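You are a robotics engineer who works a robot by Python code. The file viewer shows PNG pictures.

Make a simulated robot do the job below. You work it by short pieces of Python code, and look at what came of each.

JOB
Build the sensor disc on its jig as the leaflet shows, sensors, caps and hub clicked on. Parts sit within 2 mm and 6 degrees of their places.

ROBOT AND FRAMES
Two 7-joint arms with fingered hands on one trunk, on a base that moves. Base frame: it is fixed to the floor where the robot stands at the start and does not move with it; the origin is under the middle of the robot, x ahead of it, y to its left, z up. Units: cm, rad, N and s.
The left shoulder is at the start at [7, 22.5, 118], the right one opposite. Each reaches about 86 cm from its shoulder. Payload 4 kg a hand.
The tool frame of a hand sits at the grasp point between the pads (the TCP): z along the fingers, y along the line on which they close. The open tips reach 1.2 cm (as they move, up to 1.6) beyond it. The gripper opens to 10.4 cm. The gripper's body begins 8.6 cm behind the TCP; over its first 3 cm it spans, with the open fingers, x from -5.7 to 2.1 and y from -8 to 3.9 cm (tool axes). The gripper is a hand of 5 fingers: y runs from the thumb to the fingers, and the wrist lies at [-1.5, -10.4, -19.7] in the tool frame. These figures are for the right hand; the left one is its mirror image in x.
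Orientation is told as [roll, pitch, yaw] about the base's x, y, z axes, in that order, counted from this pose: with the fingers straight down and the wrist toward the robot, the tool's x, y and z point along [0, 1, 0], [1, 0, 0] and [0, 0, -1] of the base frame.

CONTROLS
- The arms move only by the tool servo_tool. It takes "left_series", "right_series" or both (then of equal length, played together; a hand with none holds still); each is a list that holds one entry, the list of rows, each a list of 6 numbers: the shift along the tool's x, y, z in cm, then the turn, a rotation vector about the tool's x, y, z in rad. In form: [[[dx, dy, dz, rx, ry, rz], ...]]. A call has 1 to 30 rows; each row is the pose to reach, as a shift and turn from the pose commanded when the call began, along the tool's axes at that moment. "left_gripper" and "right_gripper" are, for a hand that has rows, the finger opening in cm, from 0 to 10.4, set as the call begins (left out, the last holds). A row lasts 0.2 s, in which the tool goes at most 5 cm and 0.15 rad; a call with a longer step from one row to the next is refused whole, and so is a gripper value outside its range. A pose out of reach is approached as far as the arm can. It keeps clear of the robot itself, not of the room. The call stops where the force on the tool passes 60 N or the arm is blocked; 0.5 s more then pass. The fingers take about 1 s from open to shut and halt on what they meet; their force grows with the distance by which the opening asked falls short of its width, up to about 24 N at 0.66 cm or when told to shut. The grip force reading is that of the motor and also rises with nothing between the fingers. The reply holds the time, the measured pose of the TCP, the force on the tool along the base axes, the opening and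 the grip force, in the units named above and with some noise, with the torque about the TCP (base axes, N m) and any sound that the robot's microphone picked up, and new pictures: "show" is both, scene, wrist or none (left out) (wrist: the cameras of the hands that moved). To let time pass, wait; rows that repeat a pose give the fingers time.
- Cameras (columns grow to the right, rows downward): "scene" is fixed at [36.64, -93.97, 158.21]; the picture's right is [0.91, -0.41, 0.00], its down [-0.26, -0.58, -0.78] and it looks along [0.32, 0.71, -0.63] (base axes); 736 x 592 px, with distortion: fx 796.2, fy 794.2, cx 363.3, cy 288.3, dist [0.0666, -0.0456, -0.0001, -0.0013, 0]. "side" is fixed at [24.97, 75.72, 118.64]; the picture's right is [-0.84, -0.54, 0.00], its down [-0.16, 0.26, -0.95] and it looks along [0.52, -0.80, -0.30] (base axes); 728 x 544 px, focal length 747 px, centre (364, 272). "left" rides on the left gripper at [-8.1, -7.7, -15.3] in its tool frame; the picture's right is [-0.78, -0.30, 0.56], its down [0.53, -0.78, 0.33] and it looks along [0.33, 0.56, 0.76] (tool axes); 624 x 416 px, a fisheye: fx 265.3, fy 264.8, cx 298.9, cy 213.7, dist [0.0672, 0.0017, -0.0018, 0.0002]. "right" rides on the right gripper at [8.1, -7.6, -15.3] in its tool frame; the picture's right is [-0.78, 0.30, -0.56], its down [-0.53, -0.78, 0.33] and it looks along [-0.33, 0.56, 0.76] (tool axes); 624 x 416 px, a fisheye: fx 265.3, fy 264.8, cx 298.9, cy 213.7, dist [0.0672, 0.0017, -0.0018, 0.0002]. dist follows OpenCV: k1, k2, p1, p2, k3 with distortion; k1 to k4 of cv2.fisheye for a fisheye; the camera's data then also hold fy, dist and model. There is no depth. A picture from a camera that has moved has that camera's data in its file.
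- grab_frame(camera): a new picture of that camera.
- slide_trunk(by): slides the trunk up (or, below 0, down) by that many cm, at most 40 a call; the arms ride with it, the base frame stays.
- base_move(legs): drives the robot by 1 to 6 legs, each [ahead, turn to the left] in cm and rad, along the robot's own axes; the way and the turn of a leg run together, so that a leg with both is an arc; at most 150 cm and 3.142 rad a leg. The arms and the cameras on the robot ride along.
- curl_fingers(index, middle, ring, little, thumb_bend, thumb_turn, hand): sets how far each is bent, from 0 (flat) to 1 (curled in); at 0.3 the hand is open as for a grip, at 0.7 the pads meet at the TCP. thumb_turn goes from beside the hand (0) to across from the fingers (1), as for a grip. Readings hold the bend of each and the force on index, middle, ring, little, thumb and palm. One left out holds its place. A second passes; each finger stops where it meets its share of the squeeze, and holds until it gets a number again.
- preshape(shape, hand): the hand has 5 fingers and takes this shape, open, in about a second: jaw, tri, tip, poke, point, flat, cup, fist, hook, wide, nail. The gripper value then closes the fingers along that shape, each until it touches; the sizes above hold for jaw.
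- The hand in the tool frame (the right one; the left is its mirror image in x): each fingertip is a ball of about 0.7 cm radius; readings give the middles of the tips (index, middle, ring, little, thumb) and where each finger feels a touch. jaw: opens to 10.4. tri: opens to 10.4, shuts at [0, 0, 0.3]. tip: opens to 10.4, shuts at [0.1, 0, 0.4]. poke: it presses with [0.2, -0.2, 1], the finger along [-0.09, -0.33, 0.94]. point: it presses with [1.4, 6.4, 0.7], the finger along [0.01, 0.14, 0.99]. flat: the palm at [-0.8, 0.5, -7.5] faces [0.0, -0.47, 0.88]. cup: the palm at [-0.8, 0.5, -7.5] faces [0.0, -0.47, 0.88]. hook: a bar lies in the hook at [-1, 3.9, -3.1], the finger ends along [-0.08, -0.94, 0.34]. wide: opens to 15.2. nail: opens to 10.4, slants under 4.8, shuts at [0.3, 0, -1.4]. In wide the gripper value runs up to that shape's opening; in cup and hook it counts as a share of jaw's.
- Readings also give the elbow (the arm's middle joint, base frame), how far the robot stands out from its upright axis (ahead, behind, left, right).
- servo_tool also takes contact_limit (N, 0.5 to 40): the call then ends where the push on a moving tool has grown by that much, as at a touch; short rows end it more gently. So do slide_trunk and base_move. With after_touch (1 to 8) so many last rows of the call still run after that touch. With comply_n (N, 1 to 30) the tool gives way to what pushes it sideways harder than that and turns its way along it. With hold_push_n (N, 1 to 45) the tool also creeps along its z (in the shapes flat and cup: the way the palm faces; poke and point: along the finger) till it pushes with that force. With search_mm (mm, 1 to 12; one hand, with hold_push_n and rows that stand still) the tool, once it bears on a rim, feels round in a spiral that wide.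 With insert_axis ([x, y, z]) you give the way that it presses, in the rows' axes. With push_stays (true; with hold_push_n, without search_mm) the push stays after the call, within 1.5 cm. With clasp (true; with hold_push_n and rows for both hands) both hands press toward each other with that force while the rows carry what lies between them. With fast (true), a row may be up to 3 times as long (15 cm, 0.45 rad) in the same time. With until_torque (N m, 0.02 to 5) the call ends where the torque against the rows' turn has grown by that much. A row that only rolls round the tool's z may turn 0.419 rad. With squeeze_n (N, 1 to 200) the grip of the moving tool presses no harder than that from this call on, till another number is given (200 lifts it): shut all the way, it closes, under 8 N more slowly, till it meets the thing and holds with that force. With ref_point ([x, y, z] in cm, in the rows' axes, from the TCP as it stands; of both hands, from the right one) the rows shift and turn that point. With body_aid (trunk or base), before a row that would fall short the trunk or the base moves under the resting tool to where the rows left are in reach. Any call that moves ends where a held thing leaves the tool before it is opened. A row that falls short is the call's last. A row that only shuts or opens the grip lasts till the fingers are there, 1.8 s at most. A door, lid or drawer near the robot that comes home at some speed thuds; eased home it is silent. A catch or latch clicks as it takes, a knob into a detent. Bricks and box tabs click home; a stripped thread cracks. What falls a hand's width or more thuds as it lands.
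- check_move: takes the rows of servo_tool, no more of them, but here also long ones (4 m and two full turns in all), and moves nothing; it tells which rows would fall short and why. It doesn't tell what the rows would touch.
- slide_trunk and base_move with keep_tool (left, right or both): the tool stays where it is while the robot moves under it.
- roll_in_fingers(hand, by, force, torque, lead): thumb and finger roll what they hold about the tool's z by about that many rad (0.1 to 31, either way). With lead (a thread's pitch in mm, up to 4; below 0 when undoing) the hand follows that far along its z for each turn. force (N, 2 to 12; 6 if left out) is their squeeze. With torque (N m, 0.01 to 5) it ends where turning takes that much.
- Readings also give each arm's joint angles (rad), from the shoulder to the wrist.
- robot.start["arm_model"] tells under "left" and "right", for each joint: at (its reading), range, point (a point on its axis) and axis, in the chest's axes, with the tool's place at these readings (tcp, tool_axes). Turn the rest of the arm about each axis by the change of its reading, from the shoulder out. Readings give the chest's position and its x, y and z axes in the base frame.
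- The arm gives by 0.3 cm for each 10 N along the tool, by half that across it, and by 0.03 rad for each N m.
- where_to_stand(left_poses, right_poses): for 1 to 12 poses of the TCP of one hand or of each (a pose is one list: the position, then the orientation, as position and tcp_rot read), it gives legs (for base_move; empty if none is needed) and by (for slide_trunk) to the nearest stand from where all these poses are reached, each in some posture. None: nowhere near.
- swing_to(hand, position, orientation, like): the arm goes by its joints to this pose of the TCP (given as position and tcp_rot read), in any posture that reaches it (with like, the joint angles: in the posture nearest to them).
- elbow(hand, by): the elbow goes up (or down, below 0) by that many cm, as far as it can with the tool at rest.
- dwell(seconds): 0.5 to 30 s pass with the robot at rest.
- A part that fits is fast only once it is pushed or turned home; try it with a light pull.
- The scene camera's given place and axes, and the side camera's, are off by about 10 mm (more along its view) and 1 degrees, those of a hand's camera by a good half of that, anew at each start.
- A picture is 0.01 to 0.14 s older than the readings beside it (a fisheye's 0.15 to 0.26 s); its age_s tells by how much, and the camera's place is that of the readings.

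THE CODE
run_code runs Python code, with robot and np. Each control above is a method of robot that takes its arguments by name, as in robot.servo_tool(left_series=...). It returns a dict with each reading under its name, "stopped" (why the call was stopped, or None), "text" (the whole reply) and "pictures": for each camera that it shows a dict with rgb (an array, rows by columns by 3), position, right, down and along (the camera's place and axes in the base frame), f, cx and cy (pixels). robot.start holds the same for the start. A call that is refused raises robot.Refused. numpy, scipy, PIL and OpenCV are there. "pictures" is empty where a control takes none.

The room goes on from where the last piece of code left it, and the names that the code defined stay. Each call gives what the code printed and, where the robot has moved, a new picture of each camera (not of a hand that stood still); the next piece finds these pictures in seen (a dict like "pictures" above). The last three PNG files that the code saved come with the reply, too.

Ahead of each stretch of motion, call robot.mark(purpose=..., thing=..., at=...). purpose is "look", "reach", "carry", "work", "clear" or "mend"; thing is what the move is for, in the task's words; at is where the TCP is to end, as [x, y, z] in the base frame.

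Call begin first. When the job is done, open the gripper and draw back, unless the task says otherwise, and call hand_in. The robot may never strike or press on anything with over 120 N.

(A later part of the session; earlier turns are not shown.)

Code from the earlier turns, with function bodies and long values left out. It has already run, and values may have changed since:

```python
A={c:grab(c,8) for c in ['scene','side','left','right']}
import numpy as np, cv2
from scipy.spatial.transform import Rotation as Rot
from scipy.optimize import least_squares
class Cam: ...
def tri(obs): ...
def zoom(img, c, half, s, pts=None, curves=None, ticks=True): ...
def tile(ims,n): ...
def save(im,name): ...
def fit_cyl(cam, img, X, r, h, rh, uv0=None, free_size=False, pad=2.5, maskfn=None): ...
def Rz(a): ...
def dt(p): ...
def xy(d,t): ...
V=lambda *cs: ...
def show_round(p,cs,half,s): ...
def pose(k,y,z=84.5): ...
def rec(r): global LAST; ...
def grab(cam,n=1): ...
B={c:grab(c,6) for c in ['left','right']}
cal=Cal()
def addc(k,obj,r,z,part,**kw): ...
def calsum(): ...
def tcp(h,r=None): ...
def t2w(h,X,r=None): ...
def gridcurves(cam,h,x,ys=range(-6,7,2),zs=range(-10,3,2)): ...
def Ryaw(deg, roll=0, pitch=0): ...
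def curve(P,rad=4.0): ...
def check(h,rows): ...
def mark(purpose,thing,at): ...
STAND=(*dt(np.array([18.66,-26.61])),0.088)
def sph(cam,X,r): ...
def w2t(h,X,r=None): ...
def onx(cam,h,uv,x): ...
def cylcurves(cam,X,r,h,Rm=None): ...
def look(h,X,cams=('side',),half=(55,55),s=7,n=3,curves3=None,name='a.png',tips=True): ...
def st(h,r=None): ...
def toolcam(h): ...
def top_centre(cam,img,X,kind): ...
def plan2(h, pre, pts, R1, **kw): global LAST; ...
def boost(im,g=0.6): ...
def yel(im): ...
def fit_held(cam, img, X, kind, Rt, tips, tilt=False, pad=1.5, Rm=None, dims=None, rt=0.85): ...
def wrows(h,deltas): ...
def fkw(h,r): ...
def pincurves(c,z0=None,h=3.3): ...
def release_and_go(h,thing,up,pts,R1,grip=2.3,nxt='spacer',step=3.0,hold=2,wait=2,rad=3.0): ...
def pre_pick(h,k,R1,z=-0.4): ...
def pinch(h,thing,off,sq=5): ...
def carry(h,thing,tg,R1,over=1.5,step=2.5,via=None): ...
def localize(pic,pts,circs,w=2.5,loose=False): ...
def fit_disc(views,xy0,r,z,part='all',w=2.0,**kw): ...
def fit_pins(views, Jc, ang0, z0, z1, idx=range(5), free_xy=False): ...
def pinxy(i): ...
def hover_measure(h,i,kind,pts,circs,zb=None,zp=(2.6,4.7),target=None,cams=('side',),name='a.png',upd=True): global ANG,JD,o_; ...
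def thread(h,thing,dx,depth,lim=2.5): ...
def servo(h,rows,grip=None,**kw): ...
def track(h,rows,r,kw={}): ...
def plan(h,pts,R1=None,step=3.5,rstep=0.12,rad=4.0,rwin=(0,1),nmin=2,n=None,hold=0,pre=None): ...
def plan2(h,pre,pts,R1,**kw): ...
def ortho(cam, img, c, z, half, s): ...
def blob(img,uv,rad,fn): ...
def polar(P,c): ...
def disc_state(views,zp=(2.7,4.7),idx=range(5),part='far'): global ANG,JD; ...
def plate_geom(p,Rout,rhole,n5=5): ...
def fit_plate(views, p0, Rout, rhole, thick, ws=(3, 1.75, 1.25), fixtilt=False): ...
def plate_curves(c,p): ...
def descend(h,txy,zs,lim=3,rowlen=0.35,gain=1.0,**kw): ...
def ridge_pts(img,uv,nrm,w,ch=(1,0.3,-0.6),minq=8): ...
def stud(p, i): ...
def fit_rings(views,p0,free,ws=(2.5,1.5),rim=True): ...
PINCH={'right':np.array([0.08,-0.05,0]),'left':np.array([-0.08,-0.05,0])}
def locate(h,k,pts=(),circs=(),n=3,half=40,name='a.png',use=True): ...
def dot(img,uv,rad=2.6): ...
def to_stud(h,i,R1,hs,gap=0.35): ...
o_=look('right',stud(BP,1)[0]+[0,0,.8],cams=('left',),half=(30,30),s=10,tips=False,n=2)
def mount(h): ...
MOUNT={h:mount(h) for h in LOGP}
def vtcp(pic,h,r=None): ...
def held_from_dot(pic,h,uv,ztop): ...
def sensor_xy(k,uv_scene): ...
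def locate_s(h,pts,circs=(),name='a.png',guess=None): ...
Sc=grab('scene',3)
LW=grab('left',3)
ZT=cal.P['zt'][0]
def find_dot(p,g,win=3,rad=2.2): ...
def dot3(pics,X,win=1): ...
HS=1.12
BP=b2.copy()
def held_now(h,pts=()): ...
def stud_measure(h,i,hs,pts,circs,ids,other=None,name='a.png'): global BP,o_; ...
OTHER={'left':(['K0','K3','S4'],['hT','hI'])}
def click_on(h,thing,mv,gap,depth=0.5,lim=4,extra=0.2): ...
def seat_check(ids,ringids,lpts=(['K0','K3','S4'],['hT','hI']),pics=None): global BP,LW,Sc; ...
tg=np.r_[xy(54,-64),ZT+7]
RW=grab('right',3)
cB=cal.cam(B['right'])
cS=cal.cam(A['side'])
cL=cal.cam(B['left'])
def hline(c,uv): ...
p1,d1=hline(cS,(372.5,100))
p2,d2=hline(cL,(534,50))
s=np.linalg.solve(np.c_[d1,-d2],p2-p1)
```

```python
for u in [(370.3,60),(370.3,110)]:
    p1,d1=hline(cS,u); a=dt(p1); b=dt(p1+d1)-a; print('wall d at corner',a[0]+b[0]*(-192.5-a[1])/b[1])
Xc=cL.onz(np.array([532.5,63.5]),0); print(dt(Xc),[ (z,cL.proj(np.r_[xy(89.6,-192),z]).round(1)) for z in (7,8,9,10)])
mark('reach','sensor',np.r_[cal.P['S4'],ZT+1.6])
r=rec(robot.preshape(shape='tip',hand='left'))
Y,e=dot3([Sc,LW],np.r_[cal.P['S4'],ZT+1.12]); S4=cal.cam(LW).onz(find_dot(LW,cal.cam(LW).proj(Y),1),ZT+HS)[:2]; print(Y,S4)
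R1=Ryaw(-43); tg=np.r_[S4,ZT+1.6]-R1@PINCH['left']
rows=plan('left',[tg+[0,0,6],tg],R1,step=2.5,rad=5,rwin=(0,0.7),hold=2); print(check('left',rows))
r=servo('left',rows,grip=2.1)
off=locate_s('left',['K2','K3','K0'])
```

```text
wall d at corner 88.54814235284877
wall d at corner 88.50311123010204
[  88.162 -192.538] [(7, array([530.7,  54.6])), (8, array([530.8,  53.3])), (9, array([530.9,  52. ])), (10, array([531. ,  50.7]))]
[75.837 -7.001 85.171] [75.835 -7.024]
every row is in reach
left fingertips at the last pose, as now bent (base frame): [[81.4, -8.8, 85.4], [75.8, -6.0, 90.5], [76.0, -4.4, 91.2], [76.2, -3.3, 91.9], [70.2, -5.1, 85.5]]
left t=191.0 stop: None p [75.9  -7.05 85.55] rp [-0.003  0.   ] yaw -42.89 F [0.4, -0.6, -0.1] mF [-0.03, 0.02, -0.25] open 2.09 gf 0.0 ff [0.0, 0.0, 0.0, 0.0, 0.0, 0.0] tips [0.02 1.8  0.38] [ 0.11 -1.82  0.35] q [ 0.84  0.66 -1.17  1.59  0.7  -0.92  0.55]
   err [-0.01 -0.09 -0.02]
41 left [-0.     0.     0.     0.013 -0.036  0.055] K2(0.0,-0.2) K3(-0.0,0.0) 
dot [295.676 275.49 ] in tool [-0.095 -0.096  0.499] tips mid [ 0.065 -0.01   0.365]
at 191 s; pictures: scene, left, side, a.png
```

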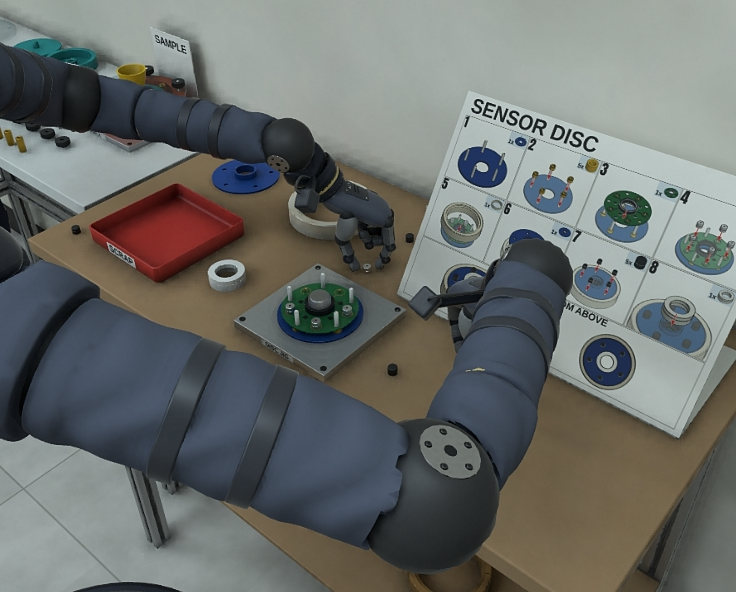

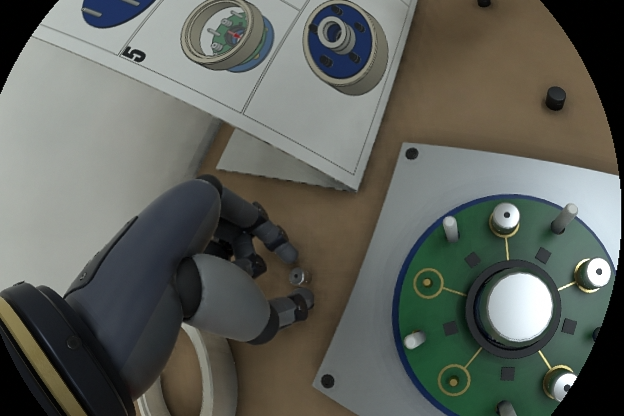

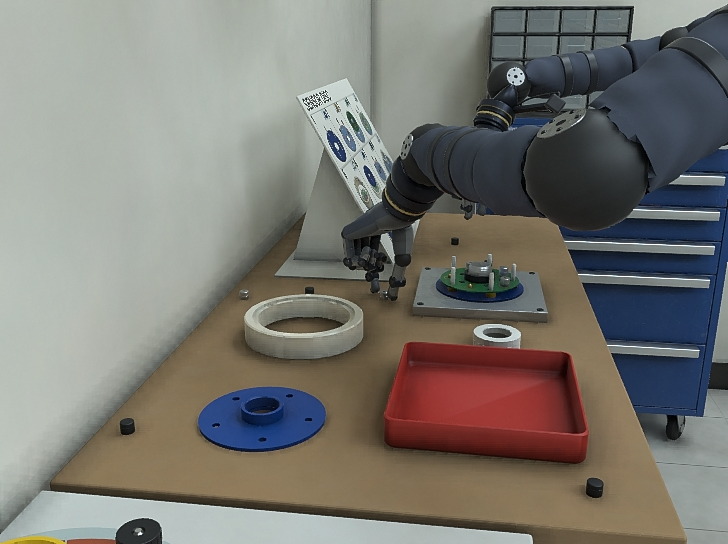

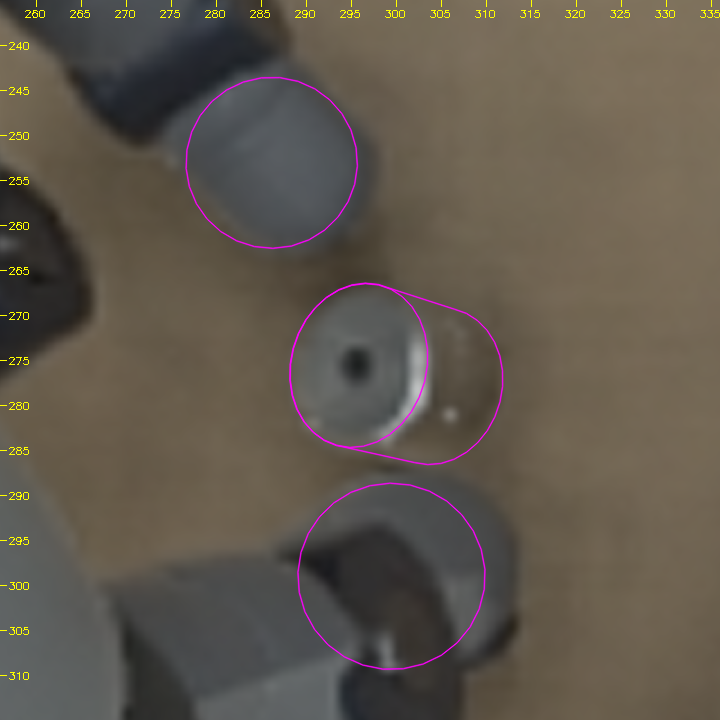

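```python
OTHER['right']=(['K0','K1','K2','C1'],[])
r=pinch('left','sensor',np.array([-0.08,-0.08]),sq=7)
hs=held_now('left')
r=to_stud('left',2,Ryaw(-42),hs)
mv,gap=stud_measure('left',2,hs,['K0','K1','C1'],['hT','hI'],[3],other=('scene','side'))
```

```text
left t=192.7 stop: None p [75.86 -7.   85.24] rp [-0.003 -0.002] yaw -42.89 F [0.8, 0.2, 3.2] mF [0.4, -0.13, 1.47] open 2.39 gf 2.3 ff [0.7, 0.0, 0.0, 0.0, 2.5, 0.0] tips [-0.03  1.61  0.24] [ 0.11 -1.82  0.35] q [ 0.83  0.66 -1.17  1.58  0.7  -0.91  0.54]
   >> ['left_touch: [[-0.33, 1.81, 1.22], -, -, -, [-0.37, -2.01, 1.07]]']
left t=193.6 stop: None p [75.96 -7.04 85.07] rp [-0.003  0.002] yaw -42.89 F [-0.6, -0.2, 1.7] mF [-0.66, 0.27, 1.6] open 1.89 gf 6.7 ff [2.6, 0.0, 0.0, 0.1, 3.9, 0.0] tips [-0.09  1.14  0.16] [ 0.03 -1.2   0.22] q [ 0.83  0.66 -1.17  1.58  0.7  -0.91  0.54]
   >> ['left_touch: [[-0.09, 0.58, 0.27], -, -, -, [-0.18, -0.95, 0.4]]']
held [-0.227 -0.086 -0.025] [292.823 273.342]
left t=195.7 stop: None p [ 69.23 -12.88  90.96] rp [0.003 0.004] yaw -42.26 F [-0.2, 0.5, 0.3] mF None open 1.43 gf 7.2 ff [4.4, 0.1, 0.0, 0.0, 4.4, 0.0] tips [-0.13  1.11  0.27] [-0.11 -1.19  0.21] q [ 0.82  0.67 -1.16  1.94  0.57 -1.2   0.78]
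   >> ['left_touch: [[-0.07, 0.7, 0.29], -, -, -, [-0.1, -0.68, 0.33]]']
   err [ 0.16 -0.11  0.2 ]
left t=197.0 stop: None p [ 68.86 -12.75  89.16] rp [0.001 0.004] yaw -42.26 F [0.5, 0.9, 0.1] mF None open 1.43 gf 6.7 ff [4.4, 0.1, 0.0, 0.0, 4.4, 0.0] tips [-0.13  1.11  0.27] [-0.11 -1.19  0.21] q [ 0.81  0.67 -1.18  1.92  0.54 -1.16  0.79]
   >> ['left_touch: [[-0.09, 0.69, 0.31], -, -, -, [-0.08, -0.59, 0.25]]']
   err [-0.1  -0.06  0.02]
   off line [-0.22  0.02]
left t=197.9 stop: None p [ 69.16 -12.7   88.62] rp [0.001 0.004] yaw -42.26 F [-0.3, -0.5, -0.5] mF [0.26, 0.11, -0.14] open 1.52 gf 6.6 ff [4.7, 0.0, 0.0, 0.1, 4.6, 0.0] tips [-0.07  1.    0.32] [ 0.08 -1.28  0.19] q [ 0.8   0.67 -1.19  1.9   0.54 -1.14  0.79]
   >> ['left_touch: [[-0.06, 0.63, 0.32], -, -, -, [-0.1, -0.68, 0.27]]']
   err [0.   0.03 0.03]
43 left [-0.001  0.    -0.001 -0.055 -0.058  0.027] K1(0.1,0.1) C1(0.0,-0.5) 
board [-0.069 -0.082] -0.58 0.06 [28]
dot [293.749 274.187] tool [-0.285 -0.187 -0.024] move [-0.086 -0.166] gap 0.38
at 198 s; pictures: scene, left, side, a.png
```

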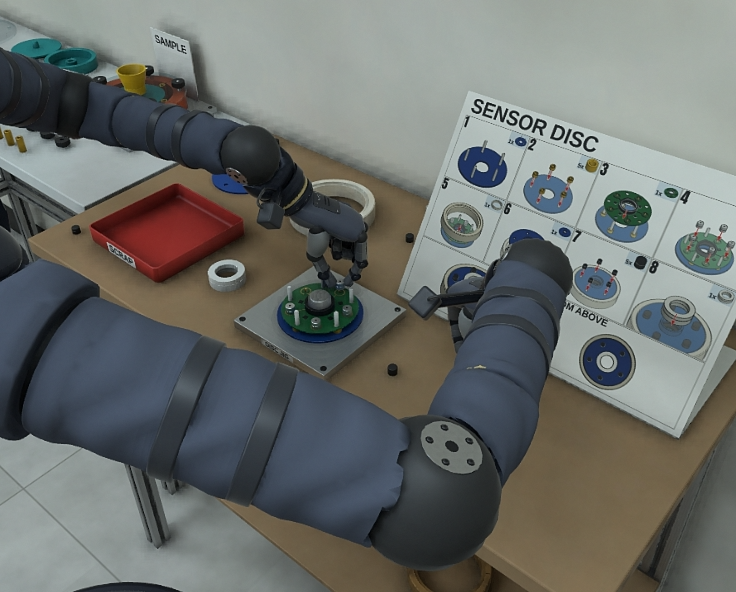

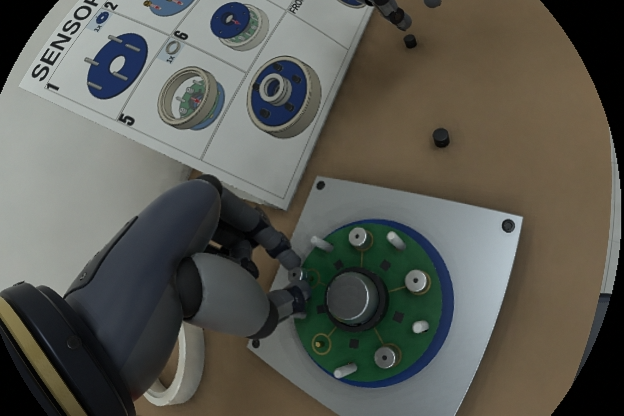

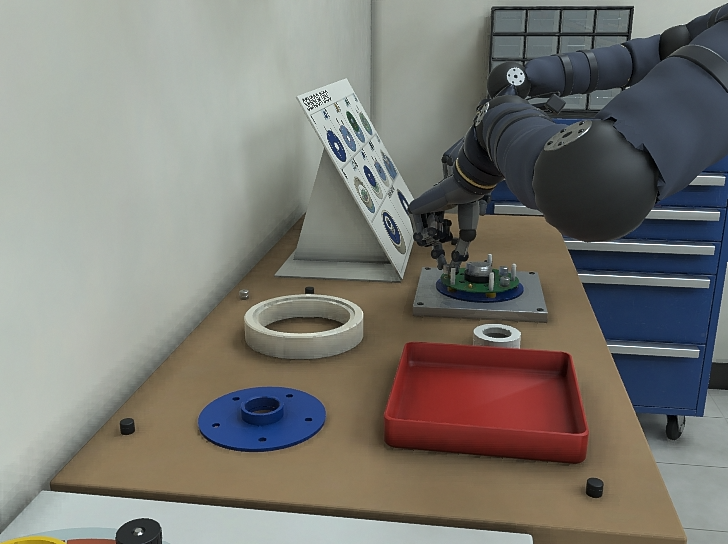

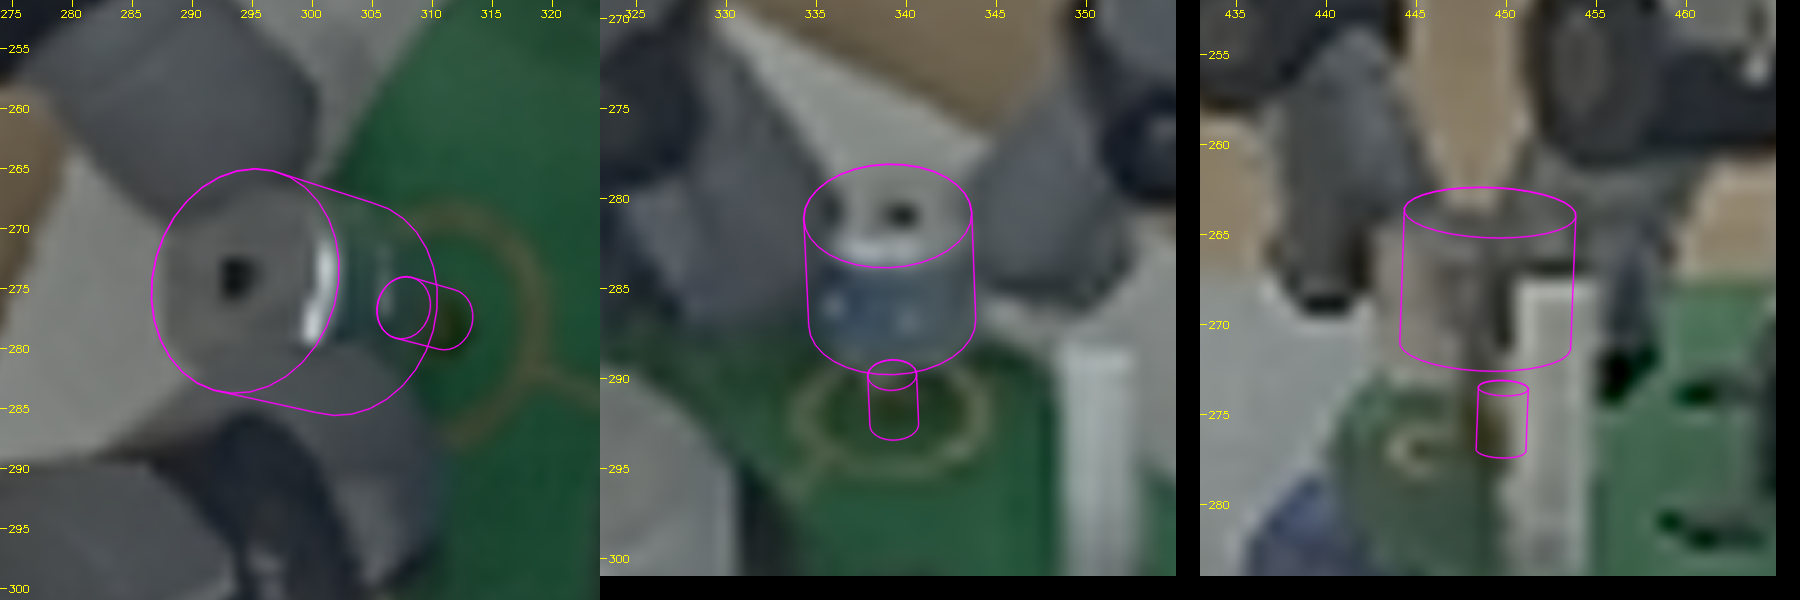

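```python
def resect(pic,pts3,uvs,sig=0.15):
    c0=cal.cam(pic); piv=np.mean(pts3,0)
    def mk(d): Rm=Rot.from_rotvec(d[:3]).as_matrix(); return Cam(c0.p,Rm@c0.R,piv+Rm@(c0.t-piv)+d[3:])
    o=least_squares(lambda d:np.r_[((mk(d).proj(np.array(pts3))-np.array(uvs))/sig).ravel(),d[:3]/0.003,d[3:]/0.15],np.zeros(6),loss='soft_l1')
    c=mk(o.x); print('resect',o.x.round(3),(c.proj(np.array(pts3))-np.array(uvs)).round(1).tolist()); return c
def board_from(pic,placed,rings):
    global BP
    c=cal.cam(pic); BP[2]=cal.P['zt'][0]+2.68
    us=[find_dot(pic,c.proj(stud(BP,i)[0]+[0,0,HS]),1) for i in placed]
    def res(x):
        q=BP.copy(); q[[0,1,5]]=x; return (c.proj(np.array([stud(q,i)[0]+[0,0,HS] for i in placed]))-us).ravel()
    o=least_squares(res,BP[[0,1,5]]); BP[[0,1,5]]=o.x; print('board',BP[:2]-cal.P['J'],np.degrees(BP[5]).round(2),o.fun.round(2))
def tri_held(h,i,placed,ks,guess):
    board_from(o_['scene'],placed,[]); p=o_[h]; c=cal.cam(p)
    P3=[stud(BP,j)[0]+[0,0,HS] for j in placed]; U=[find_dot(p,c.proj(X),3,3.0) for X in P3]
    for k in ks: P3.append(cal.mid(k)); U.append(fit_cyl(c,p['f32'],cal.bottom(k),*DIM[k[0]])[0])
    c=resect(p,P3,U); cs=cal.cam(o_['scene'])
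    u1=find_dot(p,guess[0],1,2.6); u2=find_dot(o_['scene'],guess[1],1,2.0); X=tri([(c,u1),(cs,u2)]); C=stud(BP,i)[0]
    gap=X[2]-HS-BP[2]-.5; print('res',c.proj(X)-u1,cs.proj(X)-u2,'move',C[:2]-X[:2],'gap',gap,'tool z',tcp(h)[0][2]-X[2]); return C[:2]-X[:2],gap
BP[:2]+=[0.069,0.082]; BP[5]+=np.radians(0.58)
mv,gap=tri_held('left',2,[0,1,4],['K1','K2','C1'],[(293.7,274.2),(339.7,281)])
```

```text
board [-0.007  0.081] -154.55 [-0.   -0.08  0.1   0.05 -0.1   0.02]
resect [ 0.001 -0.     0.    -0.015  0.021  0.097] [[-0.0, -0.4], [-0.3, -0.0], [0.2, 0.1], [-0.1, 0.1], [0.0, 0.1], [0.2, -0.1]]
res [0.072 0.05 ] [ 0.03  -0.032] move [-0.23  -0.152] gap 0.17696614988616943 tool z 0.17265696303684308
at 198 s; pictures: none, as the robot has not moved
```

```python
p=tcp('left')[0]; txy=p[:2]+[-0.24,-0.14]; zs_=p[2]-gap-0.5
mark('work','sensor',np.r_[txy,zs_])
r=descend('left',txy,[p[2]-0.05,zs_-0.25],lim=4,rowlen=0.15); print('above seat',tcp('left')[0][2]-zs_)
```

```text
left t=198.6 stop: None p [ 68.98 -13.02  88.72] rp [0.001 0.004] yaw -42.26 F [0.8, 0.0, -0.5] mF None open 1.52 gf 7.0 ff [4.7, 0.0, 0.0, 0.1, 4.7, 0.1] tips [-0.07  1.    0.32] [ 0.08 -1.28  0.19] q [ 0.8   0.66 -1.19  1.91  0.53 -1.15  0.8 ]
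   >> ['left_touch: [[-0.18, 0.59, 0.25], -, -, -, [-0.09, -0.7, 0.32]]']
   err [ 0.06 -0.16  0.18]
   off line [ 0.06 -0.18]
left t=200.7 stop: stopped in row 7 (left hand): the force on the tool changed by as much as was asked; the commanded pose now lies on the row's line, as far along as the tool got p [ 68.78 -12.79  88.01] rp [0.001 0.004] yaw -42.26 F [0.1, 0.2, 2.6] mF None open 1.05 gf 7.3 ff [4.3, 0.1, 0.1, 0.0, 4.2, 0.1] tips [-0.1   0.73  0.28] [-0.03 -0.86  0.2 ] q [ 0.78  0.67 -1.19  1.9   0.52 -1.13  0.79]
   >> ['left_touch: [[-0.1, 0.64, 0.34], -, -, -, [-0.04, -0.55, 0.19]]', 'heard: snap', "stopped in row 7 (left hand): the force on the tool changed by as much as was asked; the commanded pose now lies on the row's line, as far along as the tool got"]
   off line [-0.14  0.05]
above seat 0.06696614988617
at 201 s; pictures: scene, left, side
```

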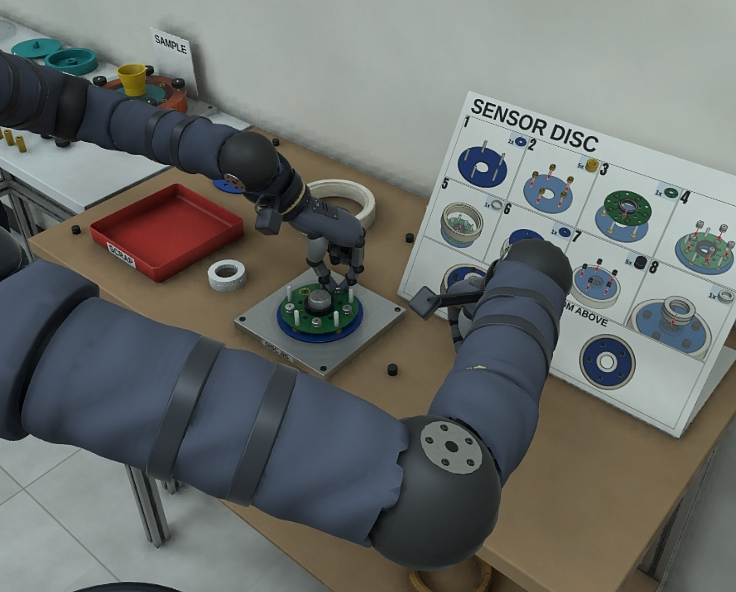

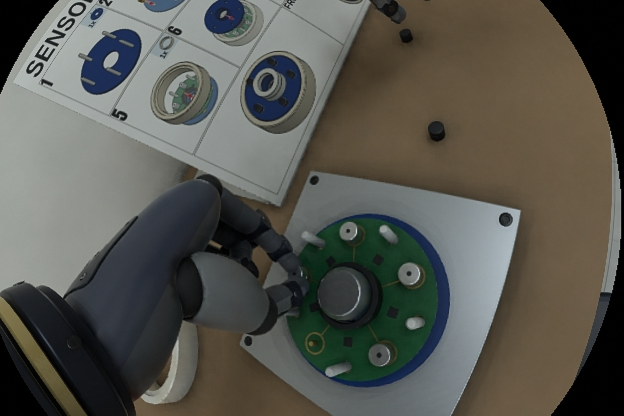

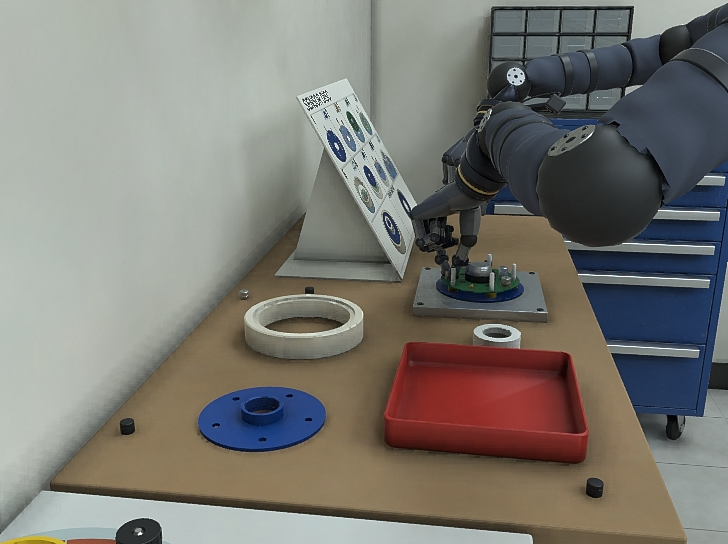

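```python
HM=np.array([ # left hand, tip shape: x y z r
[-0.05,1.2,0.3,.68],[-0.3,2.2,-0.9,.72],[-0.7,3.0,-3.1,.8],[-1.0,2.9,-7.3,1.0],
[1.0,2.75,-4.0,.8],[1.0,2.9,-8.0,1.0],[1.0,0.35,-3.5,.72],
[2.8,2.6,-4.4,.8],[2.9,2.8,-8.2,1.0],[2.7,0.4,-3.9,.72],
[4.4,2.0,-5.0,.75],[4.7,2.3,-8.5,1.0],[3.9,0.3,-4.6,.68],
[0,-1.3,0.25,.75],[0,-2.2,-1.4,.9],[0,-3.3,-4.6,1.15]])
Sd=grab('side',4); Sc=grab('scene',4); RW=grab('right',3)
ims=[]
for p,k in ((Sd,12),(Sc,11)):
    c=cal.cam(p); ims.append(zoom(boost(p['f32'],.6),c.proj(t2w('left',[1,0.5,-4.5])),480//k,k,curves=[sph(c,t2w('left',s[:3]),s[3]) for s in HM]))
for p,k in ((Sd,12),(Sc,11)):
    c=cal.cam(p); ims.append(zoom(boost(p['f32'],.6),c.proj(t2w('left',[1,0.5,-4.5])),480//k,k))
save(tile(ims,2),'a.png')
```

```text
at 201 s; pictures: a.png
```

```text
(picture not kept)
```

```python
import glob,inspect
import re
src={f:open(f).read() for f in sorted(glob.glob('lib*.py'),key=lambda s:int(re.findall(r'\d+',s)[0]) if re.findall(r'\d+',s) else 0)}
print({f:len(s) for f,s in src.items()})
def showdef(*names):
    for n in names:
        last=None
        for f,s in src.items():
            m=list(re.finditer(r'^def %s\(.*?(?=^\S|\Z)'%n,s,re.S|re.M))
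            if m: last=(f,m[-1].group(0))
        print('#',last[0] if last else n+' NOT FOUND'); print(last[1] if last else '')
showdef('release_and_go','pre_pick','locate','locate_s','pinch','held_now','carry','to_stud','descend','click_on','wrows')
```

```text
{'lib.py': 3997, 'lib2.py': 2199, 'lib3.py': 1434, 'lib4.py': 2400, 'lib5.py': 3948, 'lib6.py': 2425, 'lib7.py': 2210, 'lib8.py': 1700, 'lib9.py': 1301, 'lib10.py': 1932}
# release_and_go NOT FOUND

# pre_pick NOT FOUND

# locate NOT FOUND

# locate_s NOT FOUND

# pinch NOT FOUND

# held_now NOT FOUND

# carry NOT FOUND

# to_stud NOT FOUND

# descend NOT FOUND

# click_on NOT FOUND

# wrows NOT FOUND
at 201 s; pictures: none, as the robot has not moved
```

```python
showdef('stud_measure','tri_held','seat_check','localize','vtcp','grab','best','sols','zoom','tile','save')
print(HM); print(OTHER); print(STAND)
```

```text
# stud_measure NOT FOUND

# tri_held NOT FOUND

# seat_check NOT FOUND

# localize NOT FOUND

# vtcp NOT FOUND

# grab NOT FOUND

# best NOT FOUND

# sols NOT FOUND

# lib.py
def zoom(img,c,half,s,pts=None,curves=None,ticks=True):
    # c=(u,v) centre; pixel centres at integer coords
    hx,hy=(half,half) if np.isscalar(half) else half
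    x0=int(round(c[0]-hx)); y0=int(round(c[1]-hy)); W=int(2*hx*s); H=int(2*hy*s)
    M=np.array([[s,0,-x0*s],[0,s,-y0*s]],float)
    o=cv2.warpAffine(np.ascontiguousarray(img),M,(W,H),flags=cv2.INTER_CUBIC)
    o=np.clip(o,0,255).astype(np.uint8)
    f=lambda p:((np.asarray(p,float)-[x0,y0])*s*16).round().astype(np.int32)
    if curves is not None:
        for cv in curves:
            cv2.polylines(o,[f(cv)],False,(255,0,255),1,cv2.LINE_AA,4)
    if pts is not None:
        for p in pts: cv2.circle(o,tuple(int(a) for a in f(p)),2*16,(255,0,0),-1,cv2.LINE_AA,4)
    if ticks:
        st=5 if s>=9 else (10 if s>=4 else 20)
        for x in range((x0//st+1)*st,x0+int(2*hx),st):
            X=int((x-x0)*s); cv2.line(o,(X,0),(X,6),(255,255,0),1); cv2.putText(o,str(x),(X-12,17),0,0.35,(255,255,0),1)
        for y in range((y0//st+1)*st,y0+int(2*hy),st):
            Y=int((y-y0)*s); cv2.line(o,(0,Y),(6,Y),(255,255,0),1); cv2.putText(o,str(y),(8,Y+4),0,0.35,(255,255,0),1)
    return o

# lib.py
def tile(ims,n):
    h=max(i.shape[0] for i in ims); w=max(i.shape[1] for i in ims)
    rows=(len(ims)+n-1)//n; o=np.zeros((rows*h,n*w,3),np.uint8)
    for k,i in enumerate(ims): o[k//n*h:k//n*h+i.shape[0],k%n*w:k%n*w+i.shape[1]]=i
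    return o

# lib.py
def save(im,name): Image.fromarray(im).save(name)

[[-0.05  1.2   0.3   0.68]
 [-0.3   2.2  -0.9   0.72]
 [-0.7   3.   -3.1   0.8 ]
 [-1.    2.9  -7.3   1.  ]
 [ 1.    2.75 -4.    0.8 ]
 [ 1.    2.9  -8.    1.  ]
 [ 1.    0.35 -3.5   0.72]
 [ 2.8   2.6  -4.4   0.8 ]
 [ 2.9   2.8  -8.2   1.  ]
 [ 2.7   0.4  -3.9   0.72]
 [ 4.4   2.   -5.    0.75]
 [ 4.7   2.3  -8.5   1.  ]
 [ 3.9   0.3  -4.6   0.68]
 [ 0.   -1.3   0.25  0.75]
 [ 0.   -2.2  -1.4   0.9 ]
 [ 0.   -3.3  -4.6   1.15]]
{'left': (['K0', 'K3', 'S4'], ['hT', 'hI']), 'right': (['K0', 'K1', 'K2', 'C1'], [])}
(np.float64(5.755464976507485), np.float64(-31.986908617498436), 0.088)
at 201 s; pictures: none, as the robot has not moved
```

```python
import dis
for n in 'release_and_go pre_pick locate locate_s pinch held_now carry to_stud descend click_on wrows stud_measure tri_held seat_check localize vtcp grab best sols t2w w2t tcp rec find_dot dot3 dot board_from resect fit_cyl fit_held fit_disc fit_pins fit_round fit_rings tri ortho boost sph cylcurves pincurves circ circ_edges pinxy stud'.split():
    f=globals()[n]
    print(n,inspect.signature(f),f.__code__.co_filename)
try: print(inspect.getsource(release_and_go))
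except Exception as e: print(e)
def brief(f):
    out=[]
    for i in dis.get_instructions(f):
        if i.opname in('RESUME','PRECALL','PUSH_NULL','CACHE','POP_TOP','COPY','NOP'): continue
        o=i.opname
        if o.startswith('LOAD'): out.append(str(i.argrepr).replace('NULL + ','').replace(' + NULL','').replace('NULL|self + ','.'))
        elif o.startswith('STORE'): out.append('->'+i.argrepr+';\n')
        elif o.startswith('CALL'): out.append('call%s'%i.arg)
        elif o=='BINARY_OP': out.append(i.argrepr)
        elif o=='BINARY_SUBSCR': out.append('[]')
        elif o=='BUILD_LIST': out.append('L%d'%i.arg)
        else: out.append(o.lower()+(':'+str(i.argrepr) if i.argrepr else ''))
    print('##',f.__name__,' '.join(out))
for f in (release_and_go,pinch,descend,click_on,wrows,to_stud,carry): brief(f)
```

```text
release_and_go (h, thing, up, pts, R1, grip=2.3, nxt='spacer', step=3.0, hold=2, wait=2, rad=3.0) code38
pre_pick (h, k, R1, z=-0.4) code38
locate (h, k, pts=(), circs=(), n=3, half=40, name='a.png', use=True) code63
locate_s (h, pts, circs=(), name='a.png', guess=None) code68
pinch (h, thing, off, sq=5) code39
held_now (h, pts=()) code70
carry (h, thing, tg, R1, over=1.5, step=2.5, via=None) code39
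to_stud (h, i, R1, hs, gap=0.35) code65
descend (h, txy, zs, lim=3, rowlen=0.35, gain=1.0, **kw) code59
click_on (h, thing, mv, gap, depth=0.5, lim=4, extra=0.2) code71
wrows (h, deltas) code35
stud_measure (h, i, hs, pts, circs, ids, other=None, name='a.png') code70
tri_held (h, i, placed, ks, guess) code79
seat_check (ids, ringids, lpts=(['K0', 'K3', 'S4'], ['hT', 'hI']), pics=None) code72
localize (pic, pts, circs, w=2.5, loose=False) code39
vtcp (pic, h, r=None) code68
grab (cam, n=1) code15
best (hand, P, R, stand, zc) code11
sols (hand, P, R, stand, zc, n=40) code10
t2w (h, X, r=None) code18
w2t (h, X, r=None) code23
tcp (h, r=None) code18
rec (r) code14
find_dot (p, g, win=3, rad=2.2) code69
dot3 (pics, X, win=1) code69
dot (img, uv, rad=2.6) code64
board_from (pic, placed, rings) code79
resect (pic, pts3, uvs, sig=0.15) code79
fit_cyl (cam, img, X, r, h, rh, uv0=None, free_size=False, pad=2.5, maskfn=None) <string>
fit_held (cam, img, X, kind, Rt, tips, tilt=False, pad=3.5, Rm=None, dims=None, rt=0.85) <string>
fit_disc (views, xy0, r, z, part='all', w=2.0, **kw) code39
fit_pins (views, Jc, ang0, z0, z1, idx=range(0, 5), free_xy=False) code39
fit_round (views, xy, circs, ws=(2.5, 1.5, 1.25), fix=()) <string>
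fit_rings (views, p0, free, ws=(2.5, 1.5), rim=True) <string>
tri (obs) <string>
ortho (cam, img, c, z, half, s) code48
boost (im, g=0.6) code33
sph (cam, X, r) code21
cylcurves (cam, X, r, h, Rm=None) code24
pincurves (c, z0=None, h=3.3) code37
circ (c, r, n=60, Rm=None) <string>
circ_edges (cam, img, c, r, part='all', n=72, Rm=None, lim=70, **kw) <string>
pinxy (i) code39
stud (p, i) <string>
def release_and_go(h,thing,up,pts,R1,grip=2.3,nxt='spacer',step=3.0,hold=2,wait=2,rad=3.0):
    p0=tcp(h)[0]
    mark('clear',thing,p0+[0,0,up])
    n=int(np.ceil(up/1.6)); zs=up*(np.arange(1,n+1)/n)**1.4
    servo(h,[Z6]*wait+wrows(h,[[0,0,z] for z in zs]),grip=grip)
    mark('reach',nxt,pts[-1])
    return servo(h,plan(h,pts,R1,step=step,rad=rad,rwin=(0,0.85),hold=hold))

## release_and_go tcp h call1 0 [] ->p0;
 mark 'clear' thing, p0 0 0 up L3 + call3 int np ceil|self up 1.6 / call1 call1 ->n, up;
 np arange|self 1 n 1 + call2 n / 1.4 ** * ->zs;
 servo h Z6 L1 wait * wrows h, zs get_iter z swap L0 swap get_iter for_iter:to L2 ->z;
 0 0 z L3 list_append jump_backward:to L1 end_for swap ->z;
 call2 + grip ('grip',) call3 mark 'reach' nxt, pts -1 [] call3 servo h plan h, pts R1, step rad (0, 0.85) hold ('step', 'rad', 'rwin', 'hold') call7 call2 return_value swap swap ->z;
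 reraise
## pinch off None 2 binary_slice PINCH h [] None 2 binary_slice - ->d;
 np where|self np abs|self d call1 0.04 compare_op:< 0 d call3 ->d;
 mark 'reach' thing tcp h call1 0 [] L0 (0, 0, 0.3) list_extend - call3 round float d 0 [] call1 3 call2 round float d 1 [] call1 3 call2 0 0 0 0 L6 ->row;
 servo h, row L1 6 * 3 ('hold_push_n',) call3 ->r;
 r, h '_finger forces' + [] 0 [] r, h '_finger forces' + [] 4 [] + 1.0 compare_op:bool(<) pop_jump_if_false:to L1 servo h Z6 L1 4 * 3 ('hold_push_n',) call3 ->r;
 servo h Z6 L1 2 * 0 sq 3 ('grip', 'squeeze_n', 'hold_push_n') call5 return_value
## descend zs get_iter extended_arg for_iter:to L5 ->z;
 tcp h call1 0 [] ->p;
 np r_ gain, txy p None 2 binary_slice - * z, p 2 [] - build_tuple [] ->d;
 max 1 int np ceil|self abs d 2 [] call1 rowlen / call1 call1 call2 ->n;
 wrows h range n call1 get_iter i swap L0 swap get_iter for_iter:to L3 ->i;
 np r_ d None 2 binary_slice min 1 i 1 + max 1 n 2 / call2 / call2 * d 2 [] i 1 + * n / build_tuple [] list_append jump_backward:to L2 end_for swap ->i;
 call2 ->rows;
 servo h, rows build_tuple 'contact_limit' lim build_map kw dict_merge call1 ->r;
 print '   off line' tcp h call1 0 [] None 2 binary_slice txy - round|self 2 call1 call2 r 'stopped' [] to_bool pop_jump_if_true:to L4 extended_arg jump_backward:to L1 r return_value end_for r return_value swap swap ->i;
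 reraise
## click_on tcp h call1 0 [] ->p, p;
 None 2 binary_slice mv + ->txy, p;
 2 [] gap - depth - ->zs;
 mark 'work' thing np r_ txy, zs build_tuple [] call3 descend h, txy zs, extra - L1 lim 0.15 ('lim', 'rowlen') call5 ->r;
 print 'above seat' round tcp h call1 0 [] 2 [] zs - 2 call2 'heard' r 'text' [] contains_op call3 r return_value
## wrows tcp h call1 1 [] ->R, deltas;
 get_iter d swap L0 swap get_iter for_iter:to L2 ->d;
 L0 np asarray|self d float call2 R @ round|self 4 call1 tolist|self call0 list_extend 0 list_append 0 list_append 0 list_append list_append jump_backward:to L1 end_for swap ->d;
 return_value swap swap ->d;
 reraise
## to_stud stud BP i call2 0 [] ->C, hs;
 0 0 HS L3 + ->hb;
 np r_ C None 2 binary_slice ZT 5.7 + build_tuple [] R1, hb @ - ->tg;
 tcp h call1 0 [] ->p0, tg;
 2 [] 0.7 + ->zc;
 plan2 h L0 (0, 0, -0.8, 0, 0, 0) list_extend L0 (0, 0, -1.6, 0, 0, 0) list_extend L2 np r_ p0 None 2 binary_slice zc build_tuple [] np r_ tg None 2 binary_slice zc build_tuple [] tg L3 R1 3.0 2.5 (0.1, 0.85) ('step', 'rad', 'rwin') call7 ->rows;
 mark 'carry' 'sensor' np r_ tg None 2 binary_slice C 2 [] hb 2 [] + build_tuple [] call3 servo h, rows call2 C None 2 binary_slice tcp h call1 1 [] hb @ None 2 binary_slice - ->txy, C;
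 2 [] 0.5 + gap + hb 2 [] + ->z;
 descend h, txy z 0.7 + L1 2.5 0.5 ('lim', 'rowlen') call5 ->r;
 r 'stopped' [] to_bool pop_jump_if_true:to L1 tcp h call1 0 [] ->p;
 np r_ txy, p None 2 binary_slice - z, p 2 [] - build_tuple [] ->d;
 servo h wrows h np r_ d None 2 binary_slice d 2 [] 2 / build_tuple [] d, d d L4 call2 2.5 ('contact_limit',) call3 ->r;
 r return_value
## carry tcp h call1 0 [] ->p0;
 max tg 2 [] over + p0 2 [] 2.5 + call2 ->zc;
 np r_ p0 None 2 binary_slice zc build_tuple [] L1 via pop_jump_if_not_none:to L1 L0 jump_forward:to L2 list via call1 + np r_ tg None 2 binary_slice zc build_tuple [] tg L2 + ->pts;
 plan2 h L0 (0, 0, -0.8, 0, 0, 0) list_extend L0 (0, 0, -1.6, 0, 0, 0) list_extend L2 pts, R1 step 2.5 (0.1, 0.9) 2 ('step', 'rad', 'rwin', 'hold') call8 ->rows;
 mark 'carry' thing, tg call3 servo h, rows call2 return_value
at 201 s; pictures: none, as the robot has not moved
```

```python
ps=grab('scene',2); pd=grab('side',2); pl=grab('left',2); pr=grab('right',2)
save(ps['rgb'],'a.png'); save(pd['rgb'],'b.png'); save(tile([pl['rgb'],pr['rgb']],2),'c.png')
print(LAST['text'])
print({k:np.round(v,2) for k,v in cal.P.items() if not k.startswith('v')})
```

```text
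time: 200.7
left_position: [68.78, -12.79, 88.01]
left_tcp_rot: [0.001, 0.004, -0.304]
left_force: [0.1, 0.2, 2.6]
left_wrist_torque: [-0.02, 0.0, 0.0]
left_opening: 1.05
left_grasp_force: 7.3
left_shape: tip
left_bend: [0.7, 1.0, 1.0, 1.0, 0.67, 1.0]
left_finger forces: [4.3, 0.1, 0.1, 0.0, 4.2, 0.1]
left_fingertips: [[-0.1, 0.73, 0.28], [0.74, -0.25, -5.91], [2.63, -0.42, -6.68], [3.63, -0.58, -6.92], [-0.03, -0.86, 0.2]]
left_touch: [[-0.1, 0.64, 0.34], -, -, -, [-0.04, -0.55, 0.19]]
left_joint angles: [0.784, 0.667, -1.19, 1.895, 0.518, -1.133, 0.794]
left_elbow: [41.62, 17.1, 107.13]
right_position: [75.82, -35.53, 90.94]
right_tcp_rot: [0.001, 0.0, 1.395]
right_force: [-0.3, -0.5, -0.1]
right_wrist_torque: [0.0, 0.02, -0.05]
right_opening: 1.88
right_grasp_force: 0.1
right_shape: tip
right_bend: [0.61, 0.93, 0.95, 0.96, 0.63, 1.0]
right_finger forces: [0.0, 0.0, 0.0, 0.1, 0.0, 0.1]
right_fingertips: [[0.02, 1.79, 0.33], [-0.91, -0.43, -4.8], [-2.39, -0.67, -5.56], [-3.65, -0.78, -6.2], [0.01, -1.87, 0.31]]
right_joint angles: [1.127, 0.731, -1.37, 1.456, 1.695, -0.925, -0.77]
right_elbow: [52.91, -66.59, 115.45]
left joints allow a turn about the tool's z of: [3.491, -1.222]
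trunk travel left (down, up): [-75.7, 18.3]
robot x, y, heading: [18.65, -26.61, 0.088]
stands out: [62.8, 27.0, 48.8, 50.5]
chest position: [18.58, -26.51, 126.11]
chest axes: [[0.9961, 0.088, 0.0001], [-0.088, 0.9961, 0.0001], [-0.0001, -0.0001, 1.0]]
heard: snap
stopped in row 7 (left hand): the force on the tool changed by as much as was asked; the commanded pose now lies on the row's line, as far along as the tool got
{'cam_scene': array([ 0.01, -0.  ,  0.01,  0.04,  0.9 ,  0.66]), 'cam_side': array([-0.  , -0.  , -0.  , -0.32, -0.5 ,  0.36]), 'cam_left': array([ 0.  ,  0.  , -0.  ,  0.56, -0.61,  0.55]), 'cam_right': array([ 0.  ,  0.01, -0.01,  0.05,  0.61, -0.86]), 'zt': array([83.97]), 'zk': array([85.39]), 'Y1': array([ 75.3 , -25.86]), 'Y2': array([ 74.2, -32.3]), 'Y3': array([ 65.94, -29.25]), 'Y4': array([ 69.01, -49.04]), 'Y5': array([42.15,  5.12]), 'S1': array([ 61.78, -29.34]), 'S2': array([ 68.36, -38.65]), 'S3': array([ 74.49, -37.8 ]), 'S4': array([75.83, -7.04]), 'S5': array([92.02,  3.25]), 'C1': array([ 69.79, -28.07]), 'C2': array([ 80.1 , -37.33]), 'C3': array([85.33, -2.65]), 'C4': array([76.86, 36.27]), 'C5': array([38.05, 22.54]), 'K0': array([ 55.09, -11.07]), 'K1': array([ 61.48, -24.86]), 'K2': array([ 75.27, -18.47]), 'K3': array([68.9, -4.7]), 'J': array([ 65.19, -14.77]), 'ring': array([77.04,  9.31]), 'cover': array([68.1 , 27.59]), 'board': array([ 81.81, -49.46]), 'hub': array([56.22, -0.05]), 'bF': array([5.97, 1.68]), 'bN': array([5.98, 1.4 ]), 'rT': array([7.04, 2.82]), 'cF': array([5.99, 0.32]), 'cN': array([ 5.97, -0.03]), 'gF': array([5.32, 0.11]), 'gN': array([ 5.33, -0.08]), 'gC': array([2.1 , 1.03]), 'hT': array([2.69, 1.89]), 'hI': array([1.62, 1.82])}
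at 201 s; pictures: a.png, b.png, c.png
```

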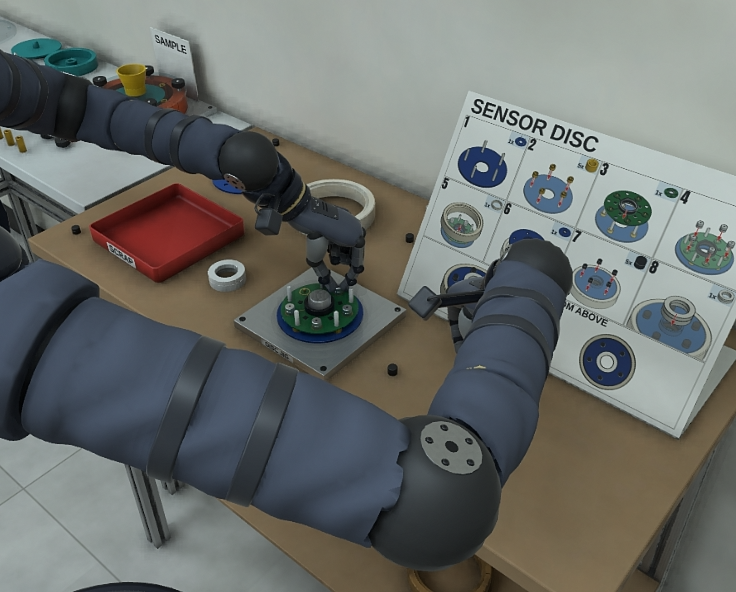

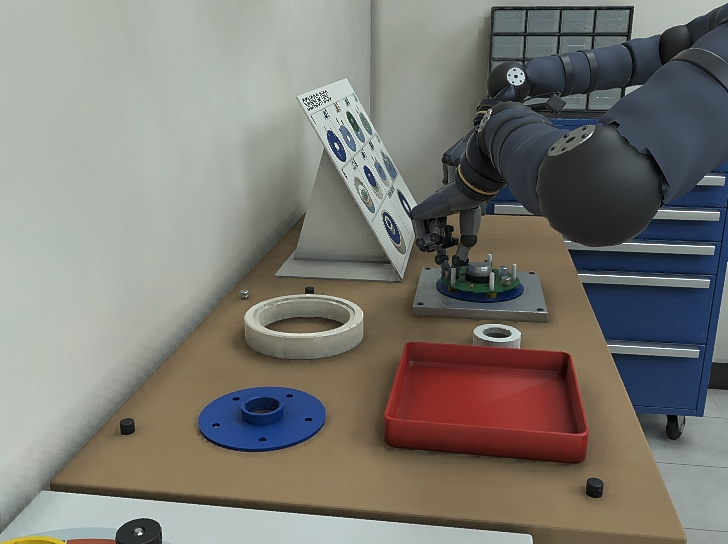

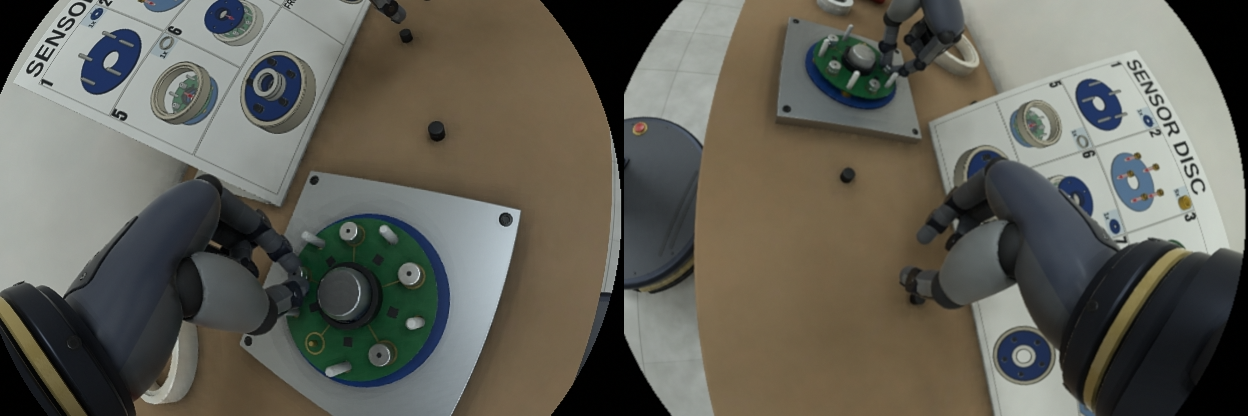

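```python
cs=cal.cam(ps); cd=cal.cam(pd)
pL,RL=tcp('left'); pR,RR=tcp('right')
print(MOUNT['left'])
def boxcurves(c,C,R,lo,hi):
    import itertools
    V=np.array(list(itertools.product(*zip(lo,hi)))); W=C+V@R.T; U=c.proj(W)
    return [U[[i,j]] for i in range(8) for j in range(i+1,8) if bin(i^j).count('1')==1]
ims=[]
for h,(p_,R_) in (('left',(pL,RL)),('right',(pR,RR))):
    C=p_+R_@MOUNT[h][0]; Rc=R_@MOUNT[h][1]
    for pic,c in ((ps,cs),(pd,cd)):
        ims.append(zoom(boost(pic['f32'],.6),c.proj(C),45,6,curves=boxcurves(c,C,Rc,(-2.1,-2.1,-2.4),(2.1,2.1,0)),pts=[c.proj(C)]))
save(tile(ims,2),'a.png')
ZT=cal.P['zt'][0]
for uv in [(290,260),(390,262),(275,275),(403,280)]: print(uv,dt(cd.onz(np.array(uv,float),ZT+.3)[:2]))
save(tile([zoom(boost(pd['f32'],.8),(340,190),(110,120),4),zoom(boost(ps['f32'],.8),(440,200),(110,120),4)],2),'b.png')
```

```text
(array([ -8.105,  -7.64 , -15.336]), array([[-0.776,  0.534,  0.335],
       [-0.295, -0.777,  0.556],
       [ 0.557,  0.333,  0.761]]))
(290, 260) [ 82.596 -53.089]
(390, 262) [ 66.737 -54.28 ]
(275, 275) [ 83.013 -45.289]
(403, 280) [ 63.881 -45.667]
at 201 s; pictures: a.png, b.png
```

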